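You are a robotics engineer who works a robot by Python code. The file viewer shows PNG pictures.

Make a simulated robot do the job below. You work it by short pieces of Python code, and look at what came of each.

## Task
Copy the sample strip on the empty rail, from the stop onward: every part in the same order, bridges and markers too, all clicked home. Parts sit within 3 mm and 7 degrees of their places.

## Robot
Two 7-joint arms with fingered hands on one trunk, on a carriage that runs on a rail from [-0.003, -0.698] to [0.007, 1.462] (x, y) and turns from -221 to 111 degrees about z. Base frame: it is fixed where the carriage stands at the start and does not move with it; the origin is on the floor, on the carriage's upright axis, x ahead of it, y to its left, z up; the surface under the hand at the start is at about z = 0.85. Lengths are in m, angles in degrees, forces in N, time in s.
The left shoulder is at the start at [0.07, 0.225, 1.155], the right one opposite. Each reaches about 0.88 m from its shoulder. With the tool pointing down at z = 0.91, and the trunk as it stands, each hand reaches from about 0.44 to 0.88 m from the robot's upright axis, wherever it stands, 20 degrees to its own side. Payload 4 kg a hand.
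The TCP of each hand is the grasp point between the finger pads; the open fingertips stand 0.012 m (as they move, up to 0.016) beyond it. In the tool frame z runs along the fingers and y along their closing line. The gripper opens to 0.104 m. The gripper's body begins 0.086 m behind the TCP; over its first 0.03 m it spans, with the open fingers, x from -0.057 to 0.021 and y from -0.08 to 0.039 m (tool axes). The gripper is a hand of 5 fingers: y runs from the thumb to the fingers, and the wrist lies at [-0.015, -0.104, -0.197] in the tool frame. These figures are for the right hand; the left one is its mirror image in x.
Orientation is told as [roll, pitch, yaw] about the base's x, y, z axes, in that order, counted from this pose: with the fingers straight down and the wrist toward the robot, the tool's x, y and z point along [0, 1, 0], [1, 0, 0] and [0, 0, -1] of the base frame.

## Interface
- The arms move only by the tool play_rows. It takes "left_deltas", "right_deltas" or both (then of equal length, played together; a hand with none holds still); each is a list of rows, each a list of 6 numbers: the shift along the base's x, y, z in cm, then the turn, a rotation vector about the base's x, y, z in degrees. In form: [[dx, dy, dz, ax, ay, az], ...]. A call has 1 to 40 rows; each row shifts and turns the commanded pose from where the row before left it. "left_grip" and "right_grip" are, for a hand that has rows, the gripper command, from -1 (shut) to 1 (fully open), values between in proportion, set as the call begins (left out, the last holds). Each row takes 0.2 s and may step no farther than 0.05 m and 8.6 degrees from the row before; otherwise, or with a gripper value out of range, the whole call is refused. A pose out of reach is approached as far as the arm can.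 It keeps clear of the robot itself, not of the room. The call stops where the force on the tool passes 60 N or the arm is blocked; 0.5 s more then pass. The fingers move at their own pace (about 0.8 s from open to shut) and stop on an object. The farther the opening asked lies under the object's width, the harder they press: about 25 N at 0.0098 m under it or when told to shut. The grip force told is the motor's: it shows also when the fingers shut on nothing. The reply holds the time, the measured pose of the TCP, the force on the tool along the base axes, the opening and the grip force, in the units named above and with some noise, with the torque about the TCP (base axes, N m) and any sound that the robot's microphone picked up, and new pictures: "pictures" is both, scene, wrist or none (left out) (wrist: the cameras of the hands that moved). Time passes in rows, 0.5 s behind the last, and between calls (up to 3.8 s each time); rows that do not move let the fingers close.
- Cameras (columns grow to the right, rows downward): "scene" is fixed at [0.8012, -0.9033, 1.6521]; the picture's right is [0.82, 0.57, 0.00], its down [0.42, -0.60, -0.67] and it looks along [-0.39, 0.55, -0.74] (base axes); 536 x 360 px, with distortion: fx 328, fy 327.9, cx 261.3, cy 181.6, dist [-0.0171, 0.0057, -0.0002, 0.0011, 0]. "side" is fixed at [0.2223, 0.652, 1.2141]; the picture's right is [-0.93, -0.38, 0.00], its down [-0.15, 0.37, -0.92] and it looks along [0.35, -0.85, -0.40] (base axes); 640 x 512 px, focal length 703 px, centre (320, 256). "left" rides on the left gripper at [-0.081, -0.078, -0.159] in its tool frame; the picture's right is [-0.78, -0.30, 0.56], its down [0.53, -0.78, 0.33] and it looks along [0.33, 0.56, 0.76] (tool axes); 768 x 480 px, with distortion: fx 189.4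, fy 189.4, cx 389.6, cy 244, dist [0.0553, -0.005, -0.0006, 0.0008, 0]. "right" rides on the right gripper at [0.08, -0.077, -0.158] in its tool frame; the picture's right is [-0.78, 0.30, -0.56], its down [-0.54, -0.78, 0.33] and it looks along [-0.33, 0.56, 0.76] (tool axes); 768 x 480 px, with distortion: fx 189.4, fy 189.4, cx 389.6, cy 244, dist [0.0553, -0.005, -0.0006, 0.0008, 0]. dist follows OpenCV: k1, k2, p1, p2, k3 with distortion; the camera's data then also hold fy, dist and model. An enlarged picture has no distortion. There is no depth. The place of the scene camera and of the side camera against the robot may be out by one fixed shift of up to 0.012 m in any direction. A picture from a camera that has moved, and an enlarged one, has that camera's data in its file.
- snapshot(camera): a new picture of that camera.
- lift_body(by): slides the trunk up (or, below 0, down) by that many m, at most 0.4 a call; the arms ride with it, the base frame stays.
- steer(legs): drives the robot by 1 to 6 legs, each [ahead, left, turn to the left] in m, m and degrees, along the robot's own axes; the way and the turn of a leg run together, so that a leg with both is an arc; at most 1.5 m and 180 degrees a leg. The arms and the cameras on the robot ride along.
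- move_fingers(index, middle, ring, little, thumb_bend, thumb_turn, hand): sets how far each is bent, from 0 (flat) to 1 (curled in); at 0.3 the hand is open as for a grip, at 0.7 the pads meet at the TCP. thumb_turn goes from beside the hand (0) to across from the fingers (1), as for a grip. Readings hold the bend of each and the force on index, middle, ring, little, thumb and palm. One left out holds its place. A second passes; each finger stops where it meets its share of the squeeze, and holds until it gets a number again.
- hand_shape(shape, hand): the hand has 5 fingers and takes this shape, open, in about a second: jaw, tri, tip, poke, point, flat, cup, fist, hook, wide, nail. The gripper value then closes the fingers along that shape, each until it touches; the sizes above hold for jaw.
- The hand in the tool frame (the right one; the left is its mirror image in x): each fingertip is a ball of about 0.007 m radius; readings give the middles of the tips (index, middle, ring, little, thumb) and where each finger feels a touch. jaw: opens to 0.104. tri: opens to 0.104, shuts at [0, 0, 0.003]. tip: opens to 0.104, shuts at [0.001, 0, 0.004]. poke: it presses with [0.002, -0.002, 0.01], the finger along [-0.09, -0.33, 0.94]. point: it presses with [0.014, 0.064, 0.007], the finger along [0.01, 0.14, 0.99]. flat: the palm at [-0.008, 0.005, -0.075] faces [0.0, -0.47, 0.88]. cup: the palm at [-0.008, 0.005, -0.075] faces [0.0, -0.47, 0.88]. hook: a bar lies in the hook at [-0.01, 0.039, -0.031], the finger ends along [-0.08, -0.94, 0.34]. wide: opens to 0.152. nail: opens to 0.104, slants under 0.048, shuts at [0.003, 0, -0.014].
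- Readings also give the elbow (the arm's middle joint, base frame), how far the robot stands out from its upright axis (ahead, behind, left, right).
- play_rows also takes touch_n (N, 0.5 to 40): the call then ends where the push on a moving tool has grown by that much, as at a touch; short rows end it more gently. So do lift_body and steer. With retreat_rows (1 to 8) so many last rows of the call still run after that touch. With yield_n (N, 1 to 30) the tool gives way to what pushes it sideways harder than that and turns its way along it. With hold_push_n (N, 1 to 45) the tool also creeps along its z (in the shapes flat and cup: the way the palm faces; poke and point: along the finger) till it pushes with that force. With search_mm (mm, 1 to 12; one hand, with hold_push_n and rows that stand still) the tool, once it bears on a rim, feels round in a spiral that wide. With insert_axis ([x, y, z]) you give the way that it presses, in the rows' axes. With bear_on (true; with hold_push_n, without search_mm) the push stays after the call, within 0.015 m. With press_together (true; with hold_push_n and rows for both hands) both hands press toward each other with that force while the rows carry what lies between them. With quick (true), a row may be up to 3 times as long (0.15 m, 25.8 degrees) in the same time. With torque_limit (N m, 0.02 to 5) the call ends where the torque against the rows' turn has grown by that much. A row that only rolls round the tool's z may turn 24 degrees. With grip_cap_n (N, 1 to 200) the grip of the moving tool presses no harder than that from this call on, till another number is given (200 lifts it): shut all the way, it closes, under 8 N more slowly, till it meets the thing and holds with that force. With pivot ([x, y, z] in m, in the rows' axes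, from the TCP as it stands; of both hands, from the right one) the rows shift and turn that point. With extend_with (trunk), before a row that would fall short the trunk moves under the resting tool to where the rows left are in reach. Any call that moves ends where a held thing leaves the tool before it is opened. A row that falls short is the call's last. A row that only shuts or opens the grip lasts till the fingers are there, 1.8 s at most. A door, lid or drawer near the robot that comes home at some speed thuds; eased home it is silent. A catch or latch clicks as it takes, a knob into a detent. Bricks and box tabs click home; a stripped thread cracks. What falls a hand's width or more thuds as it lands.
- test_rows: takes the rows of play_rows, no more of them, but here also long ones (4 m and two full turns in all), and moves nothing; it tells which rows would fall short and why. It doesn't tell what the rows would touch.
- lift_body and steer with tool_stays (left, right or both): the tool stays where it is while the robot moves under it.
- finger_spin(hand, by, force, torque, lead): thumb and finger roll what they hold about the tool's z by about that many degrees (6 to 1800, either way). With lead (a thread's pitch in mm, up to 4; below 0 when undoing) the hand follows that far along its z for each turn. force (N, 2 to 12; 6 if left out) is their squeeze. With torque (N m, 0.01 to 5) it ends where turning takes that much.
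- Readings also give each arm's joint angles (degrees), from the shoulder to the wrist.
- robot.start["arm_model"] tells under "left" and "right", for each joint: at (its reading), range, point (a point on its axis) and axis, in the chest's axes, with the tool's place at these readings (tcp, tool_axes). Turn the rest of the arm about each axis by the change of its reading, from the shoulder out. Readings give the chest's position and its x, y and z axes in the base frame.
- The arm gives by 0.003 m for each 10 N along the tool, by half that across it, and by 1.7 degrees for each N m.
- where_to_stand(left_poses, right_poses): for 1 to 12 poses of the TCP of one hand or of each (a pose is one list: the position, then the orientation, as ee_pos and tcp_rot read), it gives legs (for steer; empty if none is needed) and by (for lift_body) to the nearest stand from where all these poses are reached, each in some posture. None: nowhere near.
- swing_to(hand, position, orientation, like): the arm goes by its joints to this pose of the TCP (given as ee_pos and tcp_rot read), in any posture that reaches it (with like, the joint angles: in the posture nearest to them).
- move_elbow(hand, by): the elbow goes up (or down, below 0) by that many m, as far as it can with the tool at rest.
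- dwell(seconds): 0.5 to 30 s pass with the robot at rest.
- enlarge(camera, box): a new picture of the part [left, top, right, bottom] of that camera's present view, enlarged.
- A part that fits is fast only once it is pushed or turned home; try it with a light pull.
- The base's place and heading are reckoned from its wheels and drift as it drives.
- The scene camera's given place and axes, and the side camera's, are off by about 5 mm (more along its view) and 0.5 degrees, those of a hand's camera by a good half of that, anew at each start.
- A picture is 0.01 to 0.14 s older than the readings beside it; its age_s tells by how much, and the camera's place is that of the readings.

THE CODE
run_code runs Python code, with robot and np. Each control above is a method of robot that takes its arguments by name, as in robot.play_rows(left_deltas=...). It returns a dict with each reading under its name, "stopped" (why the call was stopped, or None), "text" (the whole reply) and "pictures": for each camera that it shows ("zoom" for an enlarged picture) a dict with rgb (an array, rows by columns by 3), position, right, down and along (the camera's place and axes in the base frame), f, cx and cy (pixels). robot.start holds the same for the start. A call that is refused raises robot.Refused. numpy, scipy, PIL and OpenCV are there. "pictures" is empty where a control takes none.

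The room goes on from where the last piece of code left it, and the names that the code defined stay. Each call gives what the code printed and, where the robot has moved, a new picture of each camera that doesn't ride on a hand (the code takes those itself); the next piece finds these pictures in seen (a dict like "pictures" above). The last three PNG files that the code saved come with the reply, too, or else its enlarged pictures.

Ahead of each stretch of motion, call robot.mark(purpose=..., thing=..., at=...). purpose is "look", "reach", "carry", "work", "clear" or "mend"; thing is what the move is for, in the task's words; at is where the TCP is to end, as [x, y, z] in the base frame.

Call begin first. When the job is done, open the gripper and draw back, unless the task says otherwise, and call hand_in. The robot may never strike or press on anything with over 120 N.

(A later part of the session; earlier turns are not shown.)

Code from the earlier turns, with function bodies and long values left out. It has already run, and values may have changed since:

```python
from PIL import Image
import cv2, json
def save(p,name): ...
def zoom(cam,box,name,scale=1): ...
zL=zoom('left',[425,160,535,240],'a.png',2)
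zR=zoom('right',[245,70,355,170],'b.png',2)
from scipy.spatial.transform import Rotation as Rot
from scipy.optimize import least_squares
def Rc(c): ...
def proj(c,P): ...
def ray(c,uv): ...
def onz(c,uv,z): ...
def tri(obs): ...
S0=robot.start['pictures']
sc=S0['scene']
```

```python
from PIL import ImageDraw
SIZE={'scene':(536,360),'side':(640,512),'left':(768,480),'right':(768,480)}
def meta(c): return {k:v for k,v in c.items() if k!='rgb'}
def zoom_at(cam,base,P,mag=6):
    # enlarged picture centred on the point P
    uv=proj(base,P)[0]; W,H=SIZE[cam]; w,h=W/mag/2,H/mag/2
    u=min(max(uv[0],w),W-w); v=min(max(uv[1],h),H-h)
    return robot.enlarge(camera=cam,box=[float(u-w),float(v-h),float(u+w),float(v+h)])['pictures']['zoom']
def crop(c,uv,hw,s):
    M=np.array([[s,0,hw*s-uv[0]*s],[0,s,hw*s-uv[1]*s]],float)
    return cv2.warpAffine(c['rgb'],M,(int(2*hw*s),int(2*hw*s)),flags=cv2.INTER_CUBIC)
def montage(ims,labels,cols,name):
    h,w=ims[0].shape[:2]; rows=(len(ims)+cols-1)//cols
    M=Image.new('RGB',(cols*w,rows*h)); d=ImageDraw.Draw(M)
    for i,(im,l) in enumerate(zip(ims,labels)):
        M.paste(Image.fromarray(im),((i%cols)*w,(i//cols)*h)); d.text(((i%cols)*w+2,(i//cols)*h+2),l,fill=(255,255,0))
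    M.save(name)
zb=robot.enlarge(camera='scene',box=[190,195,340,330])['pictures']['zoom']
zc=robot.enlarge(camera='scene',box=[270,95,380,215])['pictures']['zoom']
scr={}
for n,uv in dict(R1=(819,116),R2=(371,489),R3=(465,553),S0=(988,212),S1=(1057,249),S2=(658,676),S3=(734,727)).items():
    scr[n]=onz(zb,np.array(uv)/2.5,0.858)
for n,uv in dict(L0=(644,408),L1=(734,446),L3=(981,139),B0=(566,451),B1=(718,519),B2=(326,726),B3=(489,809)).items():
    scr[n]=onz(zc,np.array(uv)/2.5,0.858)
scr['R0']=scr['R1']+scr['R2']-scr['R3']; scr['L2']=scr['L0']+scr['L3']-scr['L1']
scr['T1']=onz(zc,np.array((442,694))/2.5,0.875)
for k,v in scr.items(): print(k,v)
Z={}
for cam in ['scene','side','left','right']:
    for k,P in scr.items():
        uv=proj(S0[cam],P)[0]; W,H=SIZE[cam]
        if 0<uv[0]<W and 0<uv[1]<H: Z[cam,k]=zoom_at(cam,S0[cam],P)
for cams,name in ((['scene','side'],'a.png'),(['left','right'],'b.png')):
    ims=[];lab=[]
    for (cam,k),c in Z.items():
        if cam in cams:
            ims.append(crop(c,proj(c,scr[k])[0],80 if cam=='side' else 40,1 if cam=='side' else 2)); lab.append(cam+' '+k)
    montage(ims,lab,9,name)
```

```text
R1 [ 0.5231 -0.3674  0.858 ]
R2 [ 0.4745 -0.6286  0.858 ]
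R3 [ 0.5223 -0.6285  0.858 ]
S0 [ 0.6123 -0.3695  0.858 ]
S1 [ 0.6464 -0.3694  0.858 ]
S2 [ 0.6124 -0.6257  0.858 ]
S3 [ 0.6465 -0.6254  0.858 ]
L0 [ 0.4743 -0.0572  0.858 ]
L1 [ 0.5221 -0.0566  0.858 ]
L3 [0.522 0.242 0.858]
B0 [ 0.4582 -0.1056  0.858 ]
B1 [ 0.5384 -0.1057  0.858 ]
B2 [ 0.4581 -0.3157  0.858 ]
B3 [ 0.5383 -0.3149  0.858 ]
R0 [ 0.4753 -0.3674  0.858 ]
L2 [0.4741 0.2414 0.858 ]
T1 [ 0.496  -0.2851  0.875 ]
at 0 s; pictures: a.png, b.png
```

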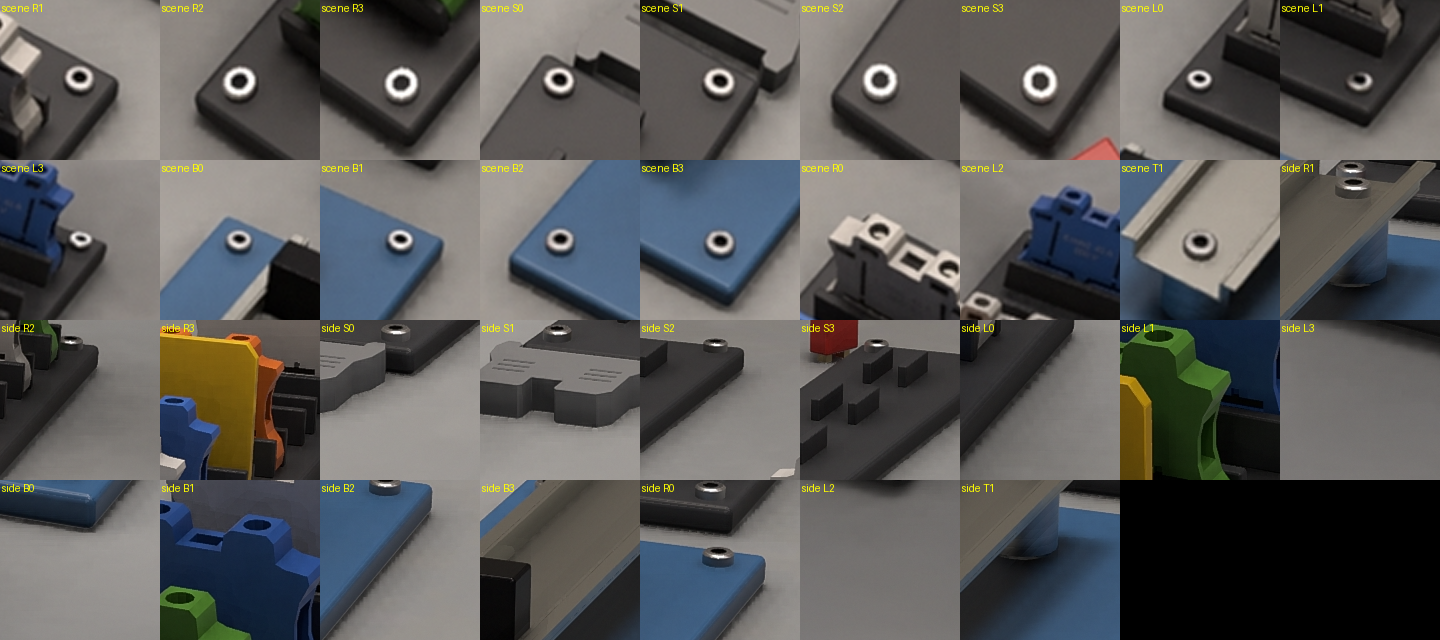

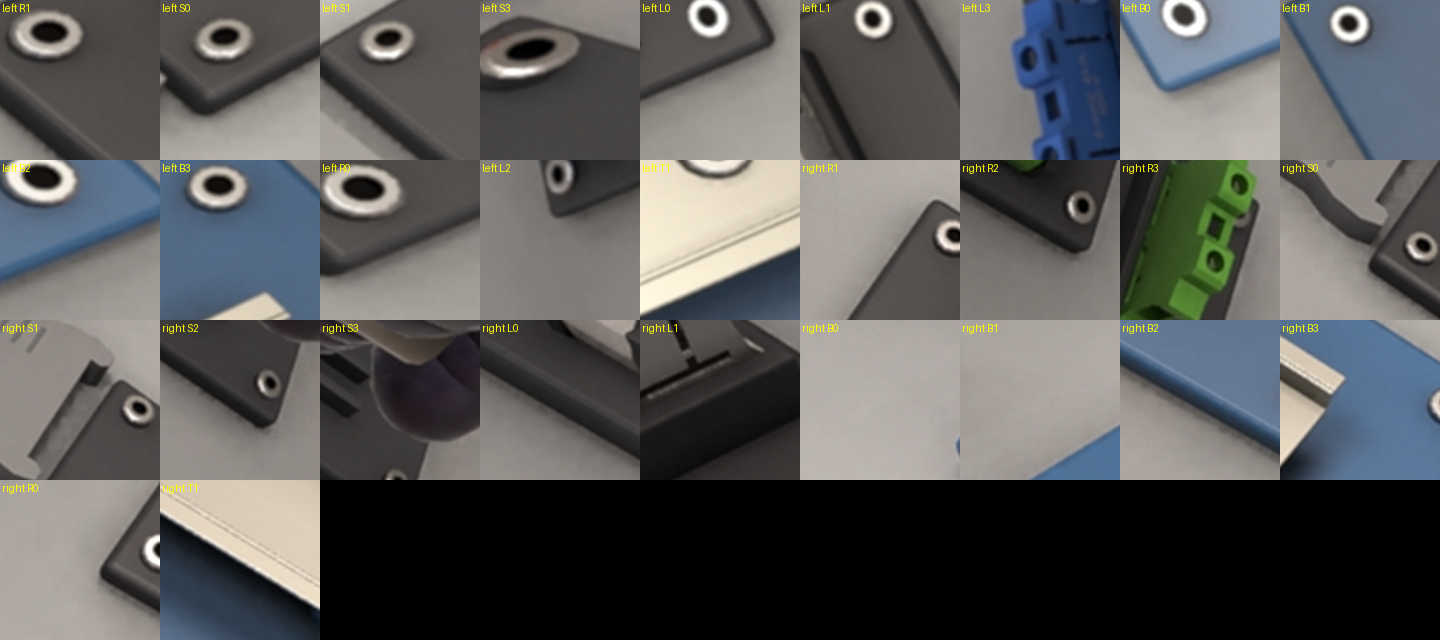

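```python
Lp=dict(R0=(1299,509),R1=(1239,465),B0=(993,645),B1=(950,577),B2=(1240,554),B3=(1155,482),L0=(943,648),L1=(920,606),T1=(1165,523))
Rp=dict(R0=(619,478),R1=(640,449),B0=(338,334),B1=(412,291),B2=(569,463),B3=(608,417),L0=(285,286),L1=(338,262),T1=(571,419))
ds=[]
for k in Lp:
    P=tri([(S0['left'],np.array(Lp[k])/2),(S0['right'],np.array(Rp[k])/2)])
    print(k,P,P-scr[k],proj(S0['left'],P)-np.array(Lp[k])/2); ds.append(P-scr[k])
d=np.mean(ds,0)
scr_scene=dict(scr)
scr2={k:v+d for k,v in scr.items()}
scr2['T0']=scr2['T1']+[0,0.15,0]
Z={}
for cam in ['scene','side','left','right']:
    for k,P in scr2.items():
        if cam=='scene':
            if k not in scr_scene: continue
            P=scr_scene[k]
        if cam=='side': P=P+[0,0,0.008]
        uv=proj(S0[cam],P)[0]; W,H=SIZE[cam]
        if 0<uv[0]<W and 0<uv[1]<H: 
            c=zoom_at(cam,S0[cam],P); Z[cam,k]=(c,proj(c,P)[0])
for cams,name in ((['side'],'a.png'),(['left','right'],'b.png')):
    ims=[];lab=[]
    for (cam,k),(c,uv) in Z.items():
        if cam in cams:
            ims.append(crop(c,uv,100 if cam=='side' else 40,1 if cam=='side' else 2)); lab.append(cam+' '+k)
    montage(ims,lab,7 if cams==['side'] else 9,name)
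```

```text
R0 [ 0.4866 -0.3766  0.8454] [ 0.0113 -0.0091 -0.0126] [[ 0.3468 -2.3007]]
R1 [ 0.5363 -0.3772  0.845 ] [ 0.0132 -0.0098 -0.013 ] [[ 0.4075 -2.0949]]
B0 [ 0.4732 -0.1094  0.8387] [ 0.015  -0.0038 -0.0193] [[ 0.1633 -2.1408]]
B1 [ 0.5556 -0.1083  0.8376] [ 0.0172 -0.0027 -0.0204] [[ 0.2004 -1.7572]]
B2 [ 0.4709 -0.3244  0.8469] [ 0.0128 -0.0088 -0.0111] [[ 0.1783 -2.2728]]
B3 [ 0.5532 -0.3252  0.8417] [ 0.015  -0.0102 -0.0163] [[ 0.2222 -1.5777]]
L0 [ 0.4889 -0.0592  0.8373] [ 0.0146 -0.002  -0.0207] [[ 0.2438 -2.1231]]
L1 [ 0.5405 -0.0578  0.8342] [ 0.0183 -0.0011 -0.0238] [[ 0.2109 -1.6301]]
T1 [ 0.5127 -0.2995  0.8615] [ 0.0167 -0.0144 -0.0135] [[ 0.1794 -1.7618]]
at 0 s; pictures: a.png, b.png
```

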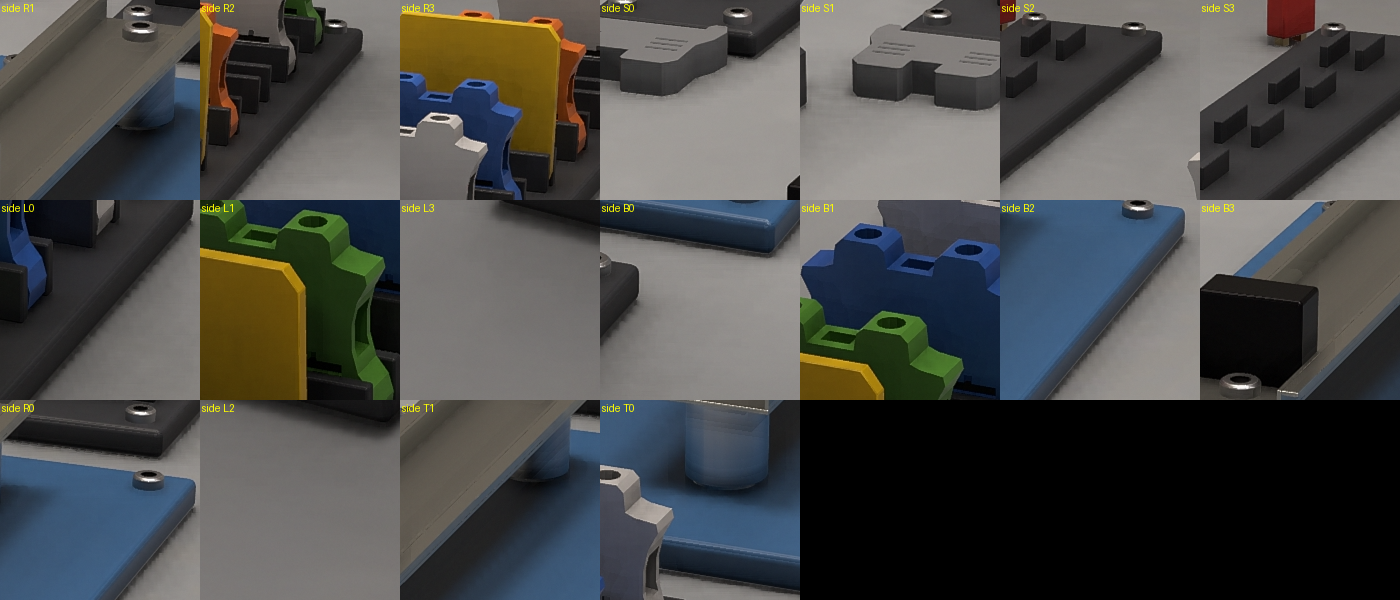

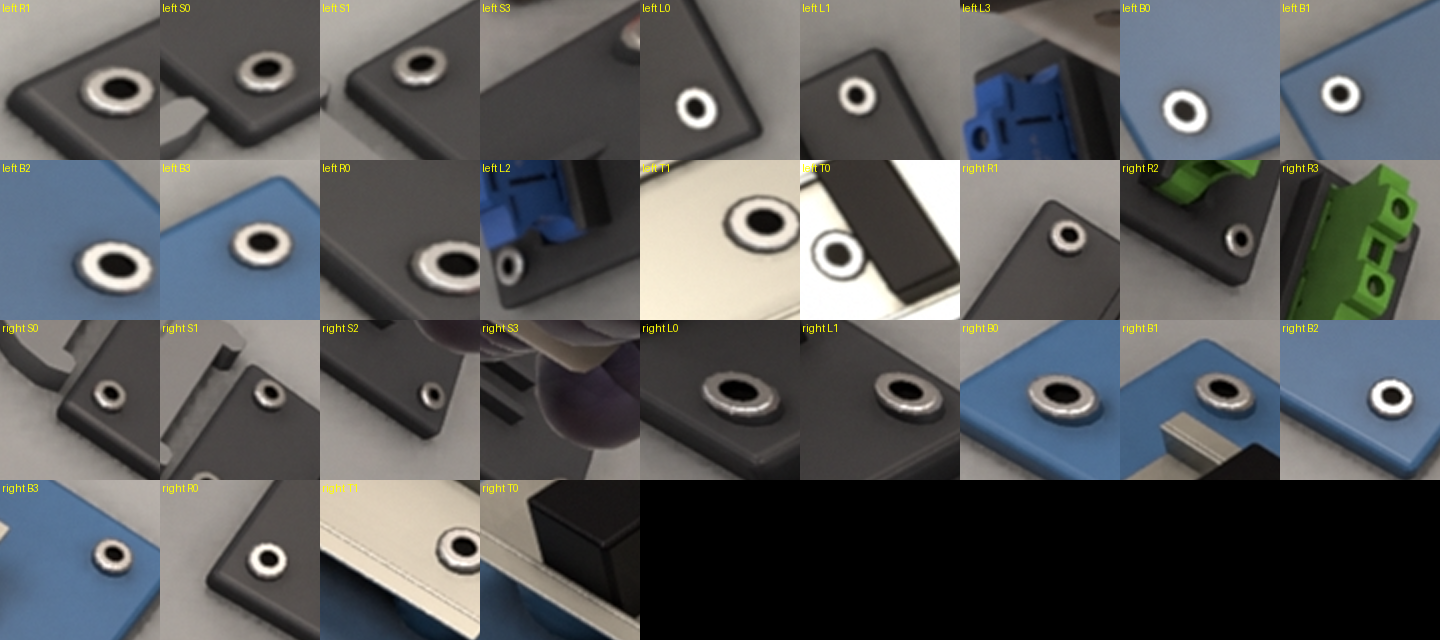

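```python
from scipy import ndimage as ndi
def refine(c,uv,R=14,dbg=False):
    g=c['rgb'].astype(float).mean(2); s=3
    M=np.array([[s,0,R*s-uv[0]*s],[0,s,R*s-uv[1]*s]],float)
    p=cv2.warpAffine(g,M,(2*R*s+1,2*R*s+1),flags=cv2.INTER_CUBIC)
    cen=p[R*s-2*s:R*s+2*s+1,R*s-2*s:R*s+2*s+1]; iy,ix=np.unravel_index(cen.argmin(),cen.shape); iy+=R*s-2*s; ix+=R*s-2*s
    lo=p[iy,ix]; best=None
    # highest threshold at which the dark blob is still enclosed
    for t in np.linspace(lo+5,250,50):
        lab,_=ndi.label(p<t); m=lab==lab[iy,ix]
        if m[0].any() or m[-1].any() or m[:,0].any() or m[:,-1].any(): break
        best=t
    if best is None: return None
    lab,_=ndi.label(p<lo+0.5*(best-lo)); m=lab==lab[iy,ix]
    yy,xx=np.nonzero(m); return np.array([xx.mean()/s-R+uv[0],yy.mean()/s-R+uv[1]])
man={'left':dict(R1=(120,89),S0=(106,68),S1=(101,64),L0=(56,107),L1=(56,95),B0=(65,110),B1=(61,93),B2=(117,104),B3=(103,82),R0=(139,104),L2=(28,107),T1=(125,61),T0=(37,94)),
'right':dict(R1=(109,75),R2=(120,79),S0=(109,74),S1=(110,73),S2=(112,74),L0=(98,70),L1=(106,70),B0=(101,75),B1=(102,69),B2=(112,76),B3=(114,74),R0=(109,78),T1=(144,67))}
OBS=[]
for cam in man:
    for k,p in man[cam].items():
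        c,uv=Z[cam,k]; u=refine(c,uv+(np.array(p)-80)/2); OBS.append((cam,k,c,u))
for k in ['R1','R2','R3','S0','S1','S2','S3','L0','L1','L3','B0','B1','B2','B3','T1']:
    c,uv=Z['scene',k]; u=refine(c,uv,R=9); OBS.append(('scene',k,c,u))
for cell,k,p in [('R1','R1',(139,10)),('R1','T1',(139,26)),('R2','R2',(135,23)),('S0','S0',(137,13)),('S1','S1',(137,14)),('S2','S2',(133,26)),('S2','S3',(35,16)),('B2','B2',(138,5)),('R0','R0',(140,10)),('B3','T0',(39,180))]:
    c,uv=Z['side',cell]; u=refine(c,uv+np.array(p)-100,R=14); OBS.append(('side',k,c,u))
zs=robot.enlarge(camera='side',box=[160,225,380,415])['pictures']['zoom']
for k,p in dict(L3=(140,851),L2=(402,916),L0=(1065,206),B0=(1200,138)).items():
    d=ray(zs,np.array(p)/2); P=zs['position']+d; c=zoom_at('side',S0['side'],P); u=refine(c,proj(c,P)[0],R=22 if k in('L2','L3') else 14); OBS.append(('side',k,c,u))
ims=[];lab=[]
for cam,k,c,u in OBS:
    if u is None: print('none',cam,k); continue
    im=crop(c,u,20,3); cv2.drawMarker(im,(60,60),(255,0,0),0,10,1); ims.append(im); lab.append(cam+k)
montage(ims,lab,12,'a.png')
```

```text
at 0 s; pictures: a.png
```

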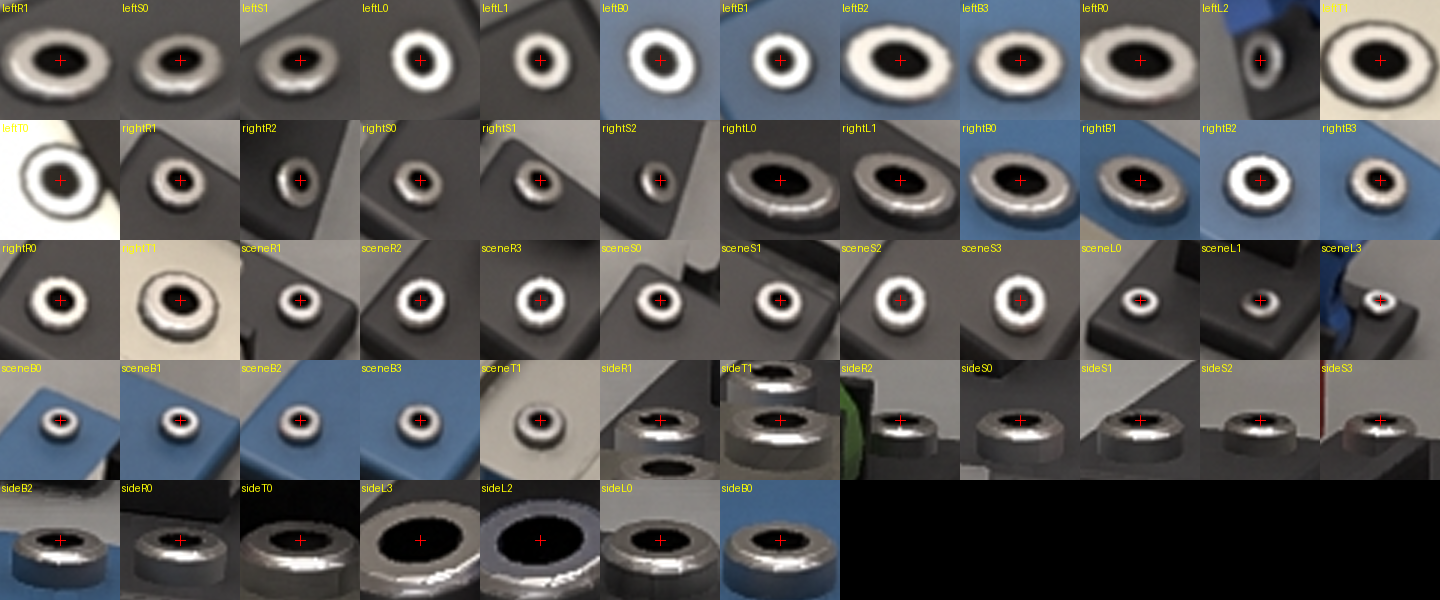

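```python
def corr(c,p):
    R=Rc(c); R2=R@Rot.from_rotvec(p[3:6]).as_matrix(); o=dict(c)
    o['position']=c['position']+R@p[:3]; o['right'],o['down'],o['along']=R2[:,0],R2[:,1],R2[:,2]; return o
CAMS=['scene','side','left','right']
def run_ba(OBS,extra=None,verbose=True):
    keys=sorted({o[1] for o in OBS}); ki={k:i for i,k in enumerate(keys)}
    x0=np.r_[np.zeros(24),np.concatenate([scr2[k] for k in keys])]
    def res(x):
        cp=x[:24].reshape(4,6); P=x[24:].reshape(-1,3); r=[]
        for cam,k,c,u in OBS:
            r+=list((proj(corr(c,cp[CAMS.index(cam)]),P[ki[k]])[0]-u)/0.7)
        for i,cam in enumerate(CAMS):
            sp,sr=(0.009,np.radians(0.5)) if i<2 else (0.003,np.radians(0.3))
            r+=list(cp[i,:3]/sp)+list(cp[i,3:]/sr)
        for grp in (['L0','L1','L2','L3','R0','R1','R2','R3','S0','S1','S2','S3'],['B0','B1','B2','B3'],['T0','T1']):
            zs=np.array([P[ki[k],2] for k in grp if k in ki]); r+=list((zs-zs.mean())/0.0001)
        return np.array(r)
    s=least_squares(res,x0,x_scale=0.001,loss='soft_l1',f_scale=2)
    cp=s.x[:24].reshape(4,6); P={k:s.x[24+3*i:27+3*i] for k,i in ki.items()}
    if verbose:
        print('cost',s.cost)
        for i,cam in enumerate(CAMS): print(cam,cp[i,:3]*1000,np.degrees(cp[i,3:]))
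        for k in keys: print(k,P[k])
        print(np.round(s.fun[:2*len(OBS)]*0.7,1))
    return {cam:cp[i] for i,cam in enumerate(CAMS)},P
CP,SP=run_ba(OBS)
```

```text
cost 7.334395517488657
scene [5.6465 6.2192 0.3212] [-0.105  -0.0007  0.0953]
side [-1.671  12.8027  1.7979] [-0.0832 -0.1656  0.0037]
left [ 4.4696 -2.5513  0.5614] [-0.0955 -0.0185 -0.3373]
right [-1.5656 -1.5575 -7.6305] [ 0.0012 -0.0091  0.3265]
B0 [ 0.4692 -0.1151  0.8602]
B1 [ 0.5491 -0.1151  0.8602]
B2 [ 0.4691 -0.3227  0.8602]
B3 [ 0.549  -0.3227  0.8602]
L0 [ 0.4852 -0.0671  0.8602]
L1 [ 0.5331 -0.0672  0.8602]
L2 [0.4855 0.2284 0.8602]
L3 [0.5334 0.2284 0.8602]
R0 [ 0.4851 -0.3736  0.8602]
R1 [ 0.533  -0.3736  0.8602]
R2 [ 0.4849 -0.633   0.8602]
R3 [ 0.5329 -0.633   0.8602]
S0 [ 0.6217 -0.3766  0.8602]
S1 [ 0.6557 -0.3766  0.8602]
S2 [ 0.6216 -0.6299  0.8602]
S3 [ 0.6555 -0.63    0.8602]
T0 [ 0.5092 -0.141   0.8816]
T1 [ 0.509  -0.2968  0.8816]
[-0.  -0.  -0.1  0.1 -0.  -0.   0.1  0.   0.   0.1  0.1  0.   0.   0.   0.  -0.   0.   0.  -0.1 -0.  -0.1 -0.1  0.1 -0.   0.  -0.  -0.  -0.   0.
  0.2 -0.   0.   0.  -0.1  0.1  0.   0.   0.  -0.   0.   0.1 -0.1  0.   0.  -0.1 -0.  -0.  -0.1 -0.   0.  -0.1  0.1  0.1  0.1 -0.  -0.   0.   0.
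 -0.   0.2  0.  -0.  -0.  -0.1 -0.  -0.  -0.  -0.1  0.2  0.2 -0.2 -0.  -0.  -0.1  0.  -0.   0.   0.  -0.   0.1  0.1 -0.1  0.1 -0.1 -0.  -0.1 -0.1
  0.   0.1  0.   0.1 -0.  -0.   0.1 -0.  -0.  -0.   0.   0.1 -0.1 -0.   0.1 -0.  -0.   0.   0.  -0.1  0.1  0.   0.1]
at 0 s; pictures: none, as the robot has not moved
```

```python
def cz(cam,P,mag=6,base=None):
    base=corr(base if base is not None else S0[cam],CP[cam])
    return corr(zoom_at(cam,base,P,mag),CP[cam])
def show(c,name,s=2,pts=None,lines=None,box=None,grid=50):
    im=c['rgb']
    if box is None: box=(0,0,im.shape[1],im.shape[0])
    M=np.array([[s,0,-box[0]*s],[0,s,-box[1]*s]],float)
    o=cv2.warpAffine(im,M,(int((box[2]-box[0])*s),int((box[3]-box[1])*s)),flags=cv2.INTER_CUBIC)
    f=lambda P:(proj(c,P)-np.array(box[:2]))*s
    if pts is not None:
        for u in f(pts): cv2.drawMarker(o,(int(round(u[0])),int(round(u[1]))),(255,0,255),0,9,1)
    if lines is not None:
        for L in lines: cv2.polylines(o,[np.round(f(L)*16).astype(np.int32)],False,(0,255,255),1,cv2.LINE_AA,4)
    if name: Image.fromarray(o).save(name)
    return o
c1=cz('side',[0.509,0.205,0.88]); show(c1,'a.png')
c2=cz('side',[0.415,0.105,0.87]); show(c2,'b.png')
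c3=cz('side',[0.509,-0.2,0.88]); show(c3,'c.png')
```

```text
at 0 s; pictures: a.png, b.png, c.png
```

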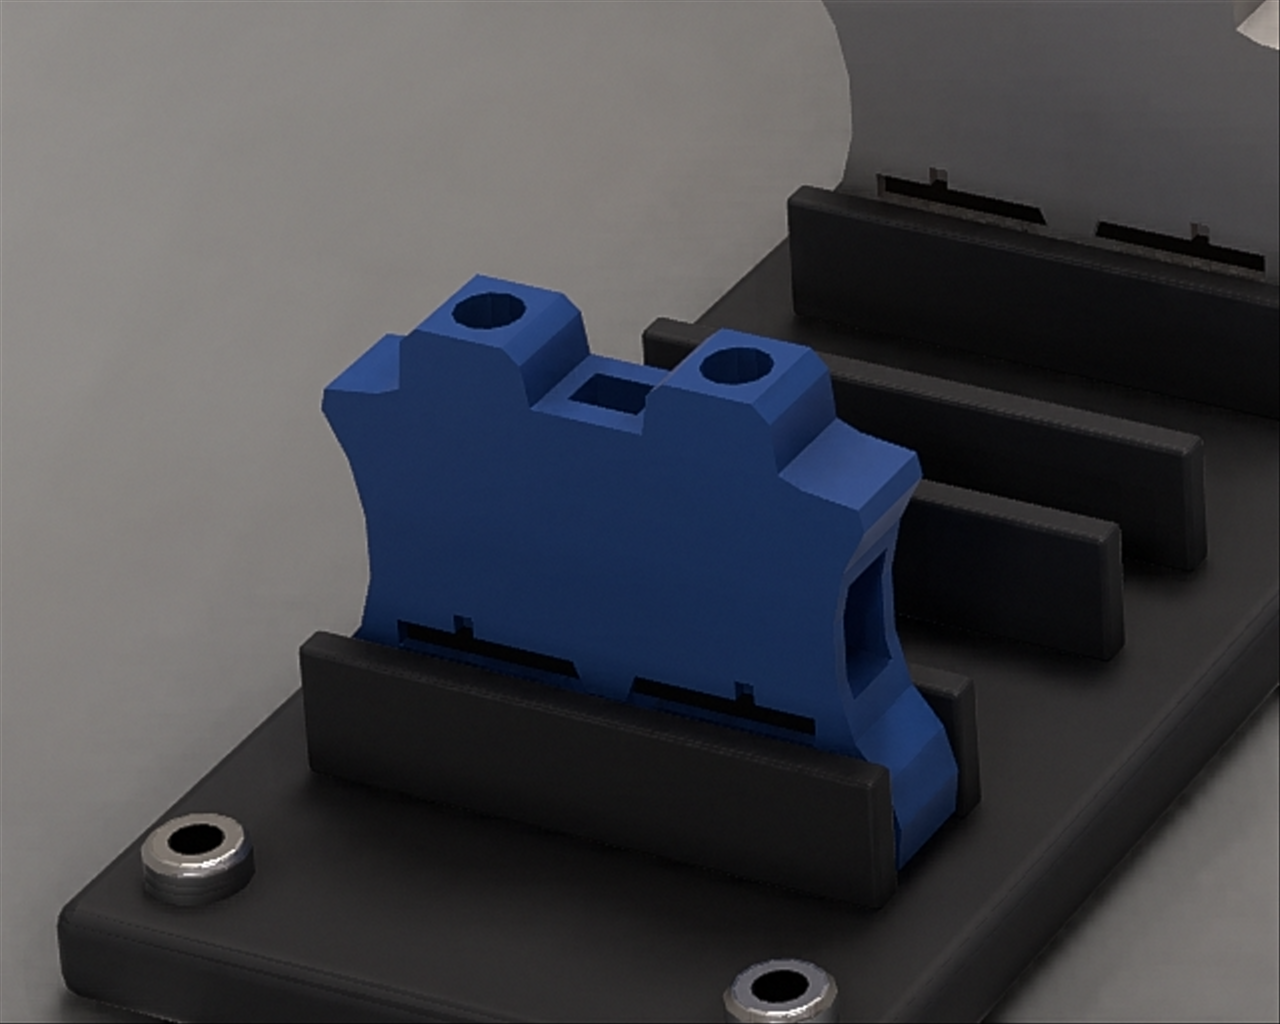

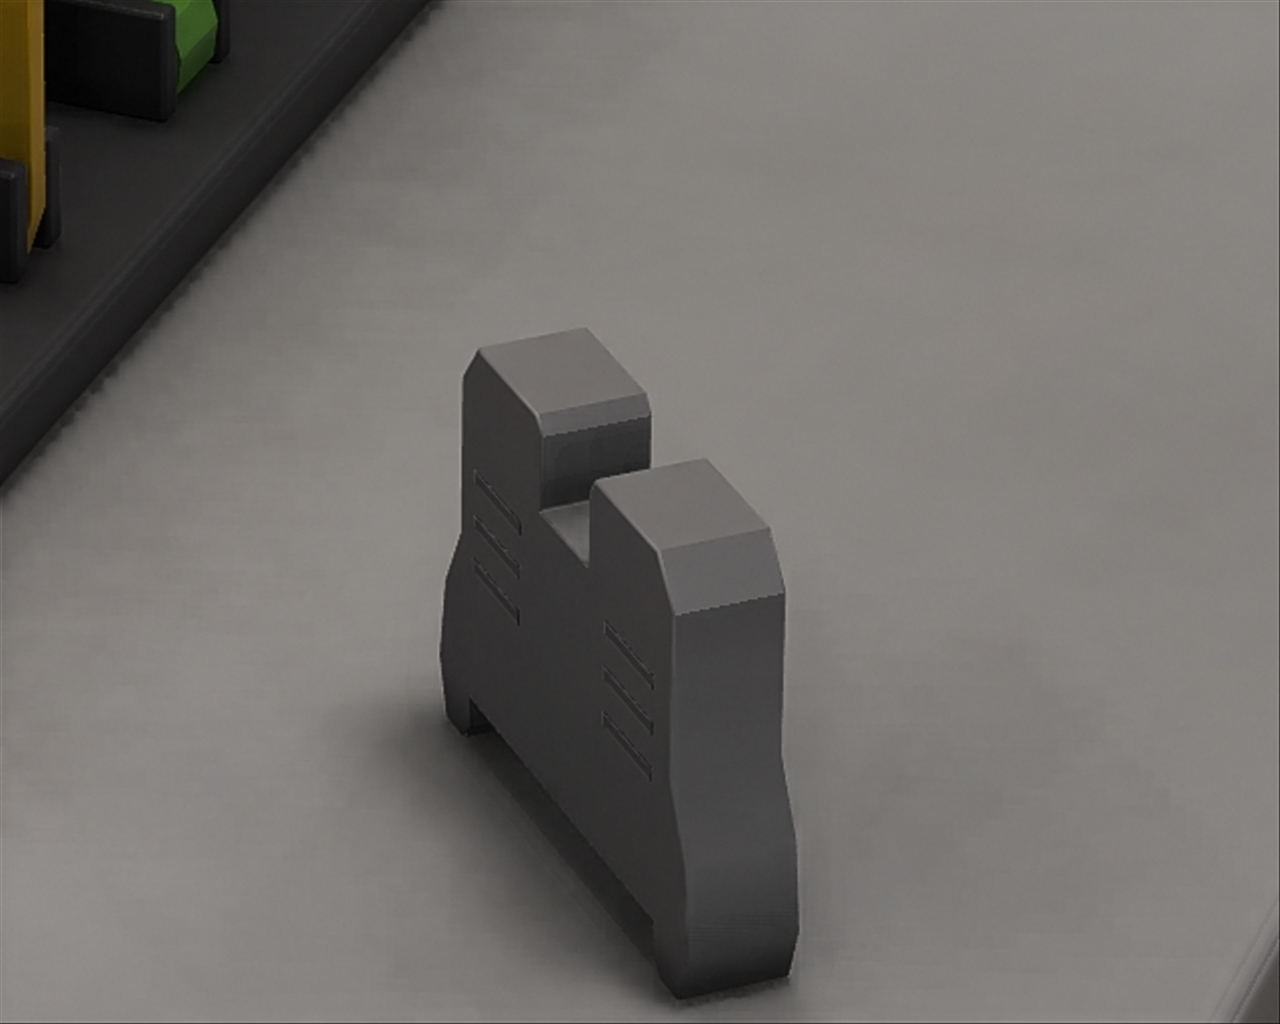

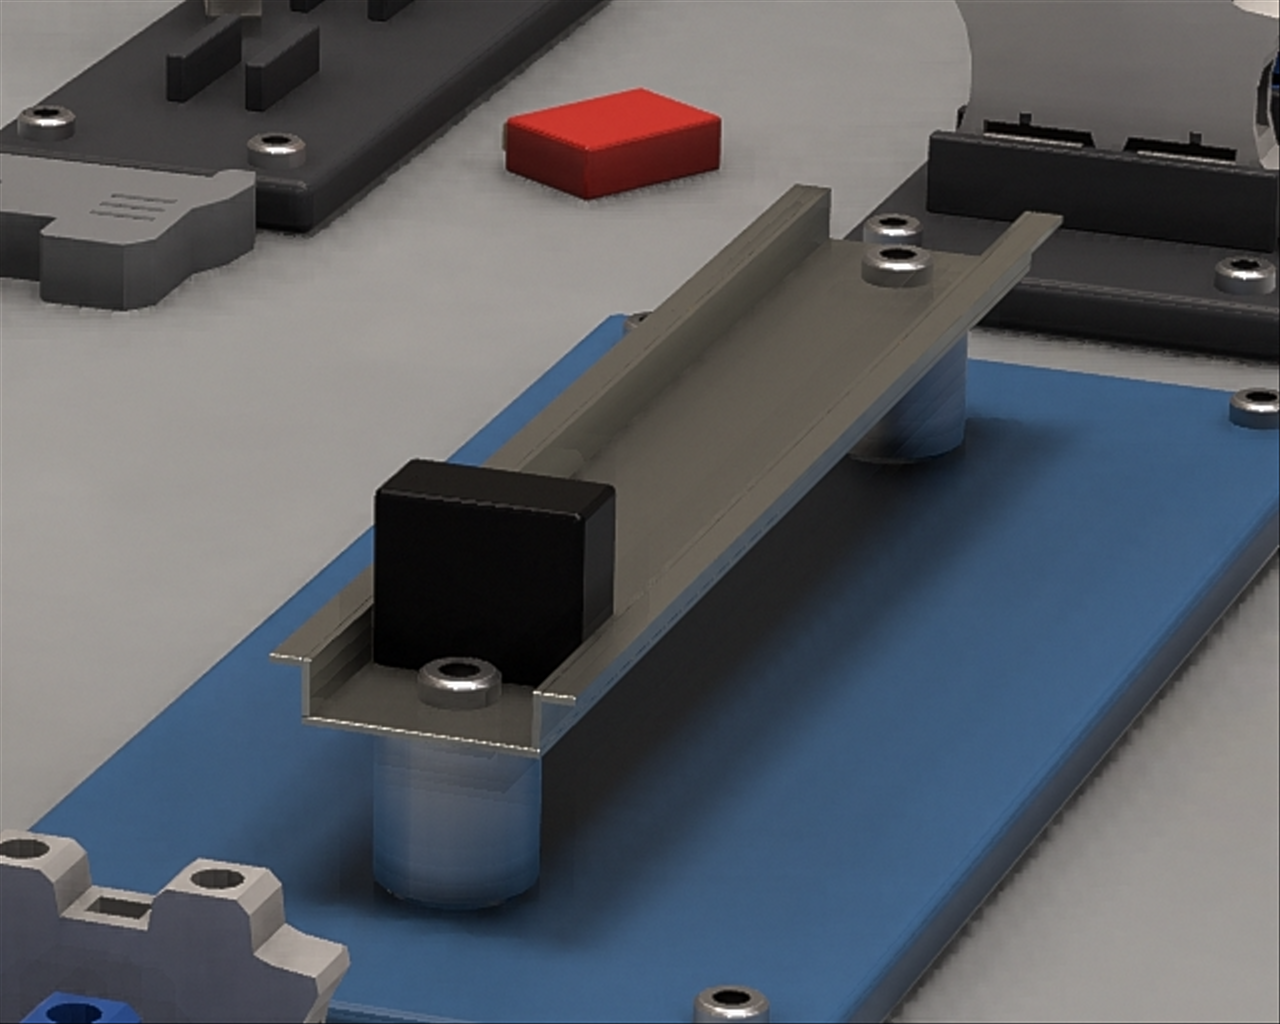

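```python
c4=cz('left',[0.509,-0.16,0.88]); show(c4,'a.png')
c5=cz('scene',[0.509,-0.2,0.88]); show(c5,'b.png',s=2.5)
c6=cz('right',[0.509,-0.16,0.88]); show(c6,'c.png')
```

```text
at 0 s; pictures: a.png, b.png, c.png
```

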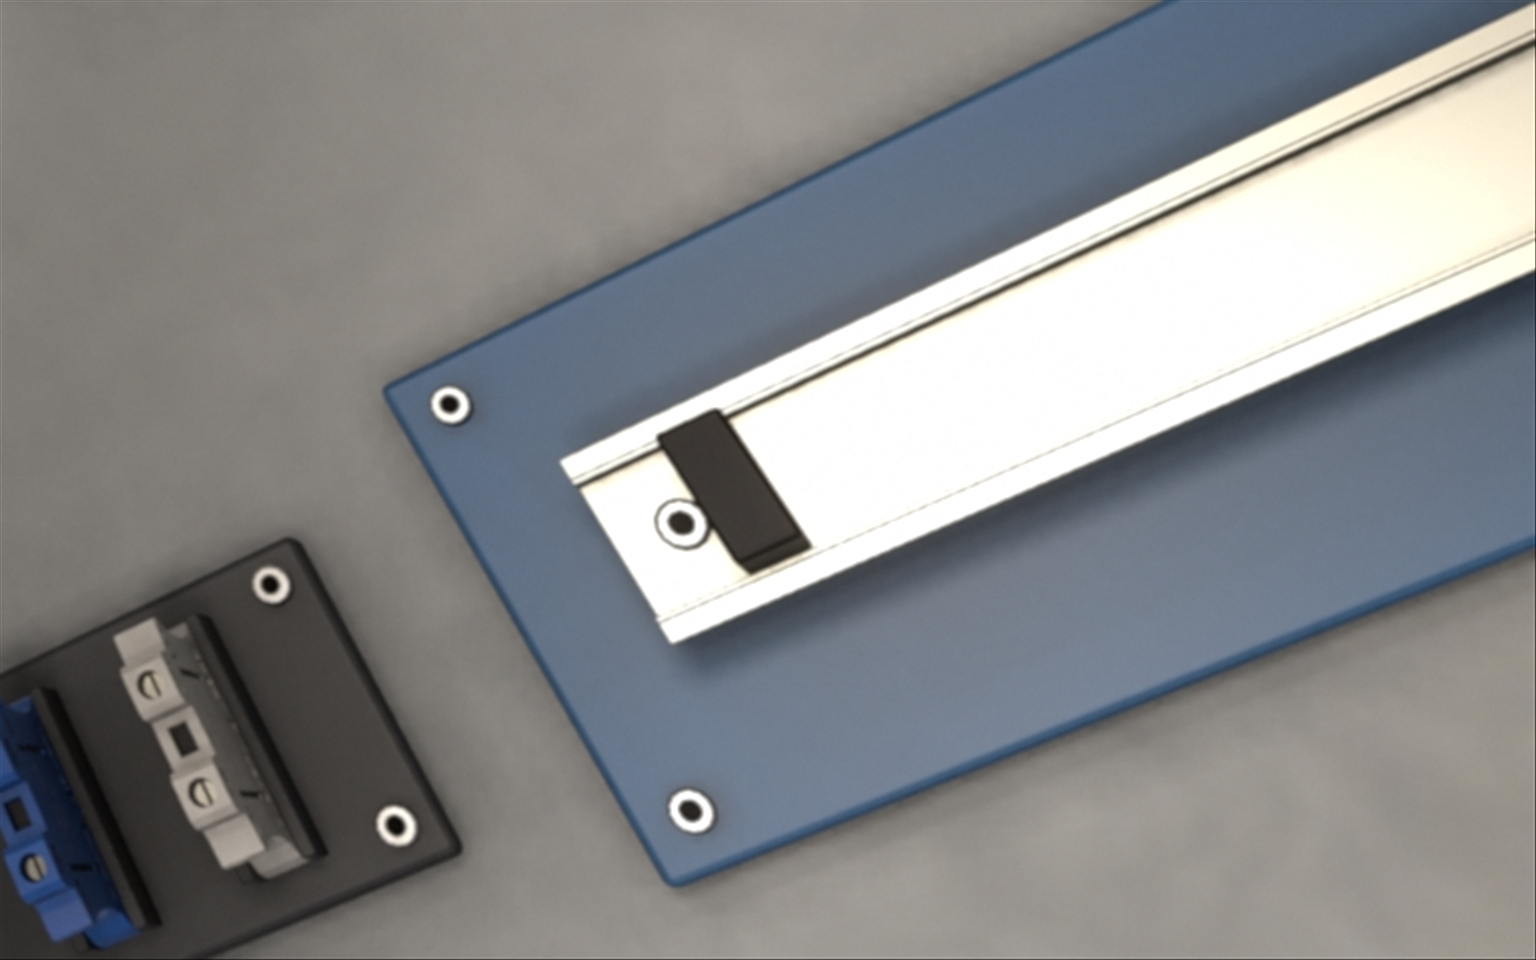

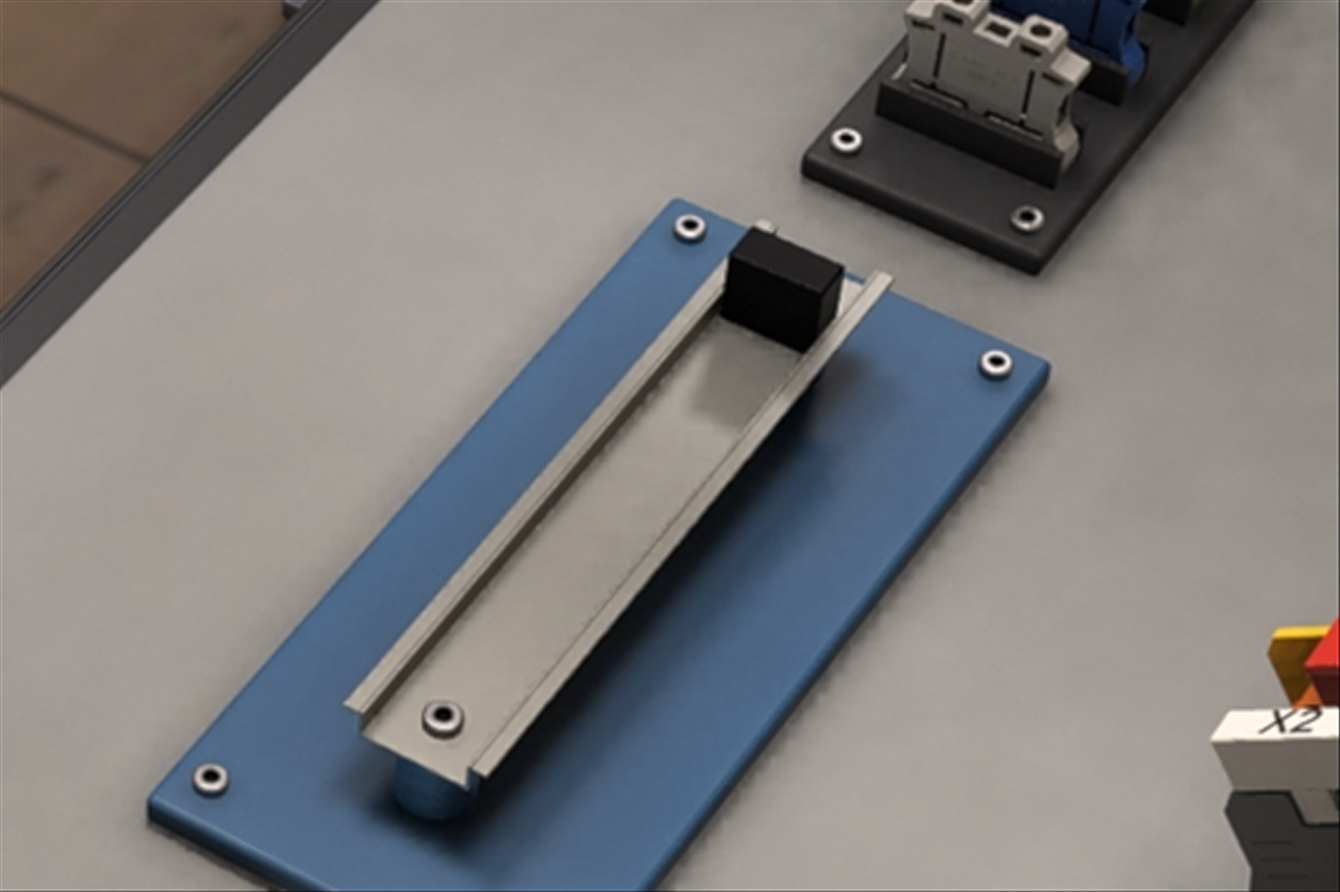

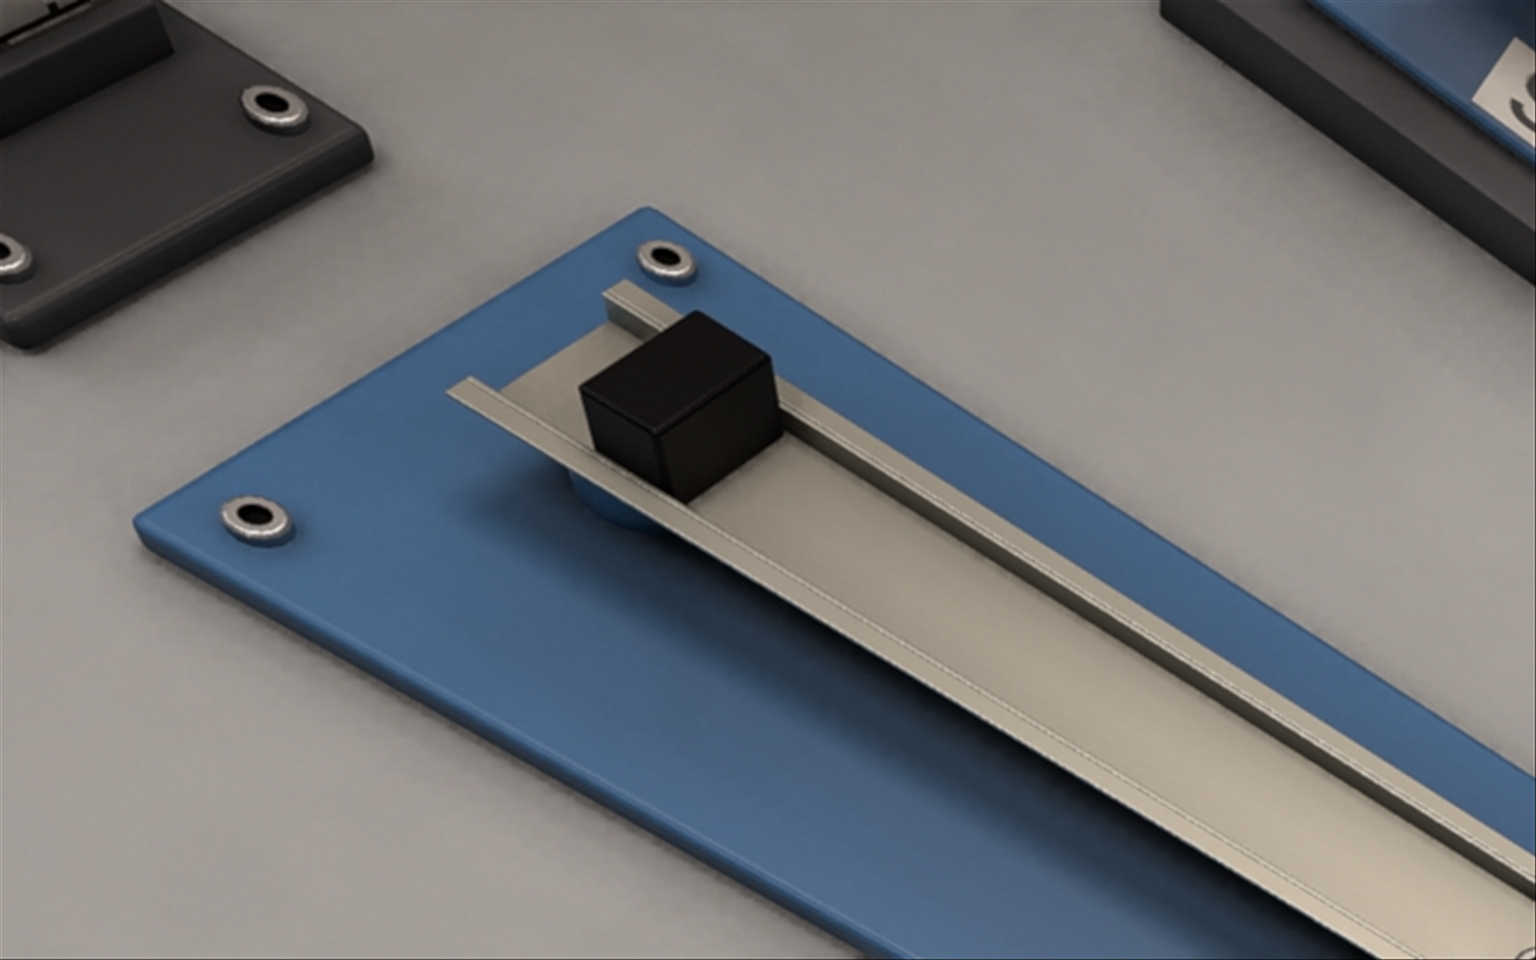

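```python
def T(*a):
    obs=[(c,np.array(p)/s) for c,p,s in a]; P=tri(obs)
    return P, np.round([np.linalg.norm(proj(c,P)[0]-u) for c,u in obs],1)
print('rail +x,+y',T((c3,(271,654),2),(c4,(559,460),2),(c5,(893,278),2.5),(c6,(625,279),2)))
print('rail -x,+y',T((c3,(575,697),2),(c4,(671,644),2),(c6,(445,393),2)))
print('rail +x,-y',T((c3,(795,184),2),(c5,(487,777),2.5)))
print('rail -x,-y',T((c3,(1063,214),2),(c5,(344,703),2.5)))
print('stop top +x,-y',T((c3,(411,459),2),(c4,(719,409),2),(c6,(771,356),2)))
print('stop top -x,-y',T((c3,(616,485),2),(c5,(727,257),2.5),(c6,(655,432),2)))
print('stop top +x,+y',T((c3,(375,489),2),(c4,(656,436),2),(c6,(696,309),2)))
def onplane(c,uv,P0,n):
    d=ray(c,uv); n=np.asarray(n,float); return c['position']+d*((np.asarray(P0)-c['position'])@n)/(d@n)
c7=cz('scene',[0.509,0.15,0.88]); show(c7,'a.png',s=2.5)
c8=cz('left',[0.45,0.12,0.88]); show(c8,'b.png',s=2)
c9=cz('right',[0.509,0.02,0.88],mag=4); show(c9,'c.png',s=2)
```

```text
rail +x,+y (array([ 0.5263, -0.1293,  0.885 ]), array([0.3, 0.6, 0.3, 0.1]))
rail -x,+y (array([ 0.4918, -0.1292,  0.8851]), array([0.8, 0.4, 0.8]))
rail +x,-y (array([ 0.5264, -0.3089,  0.8849]), array([0.4, 0.3]))
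rail -x,-y (array([ 0.4918, -0.3087,  0.8852]), array([0.4, 0.3]))
stop top +x,-y (array([ 0.5206, -0.1571,  0.8987]), array([1.2, 1. , 0.4]))
stop top -x,-y (array([ 0.4977, -0.1574,  0.8986]), array([0.7, 1.1, 2.7]))
stop top +x,+y (array([ 0.5207, -0.146 ,  0.8988]), array([0.9, 0.3, 0.4]))
at 0 s; pictures: a.png, b.png, c.png
```

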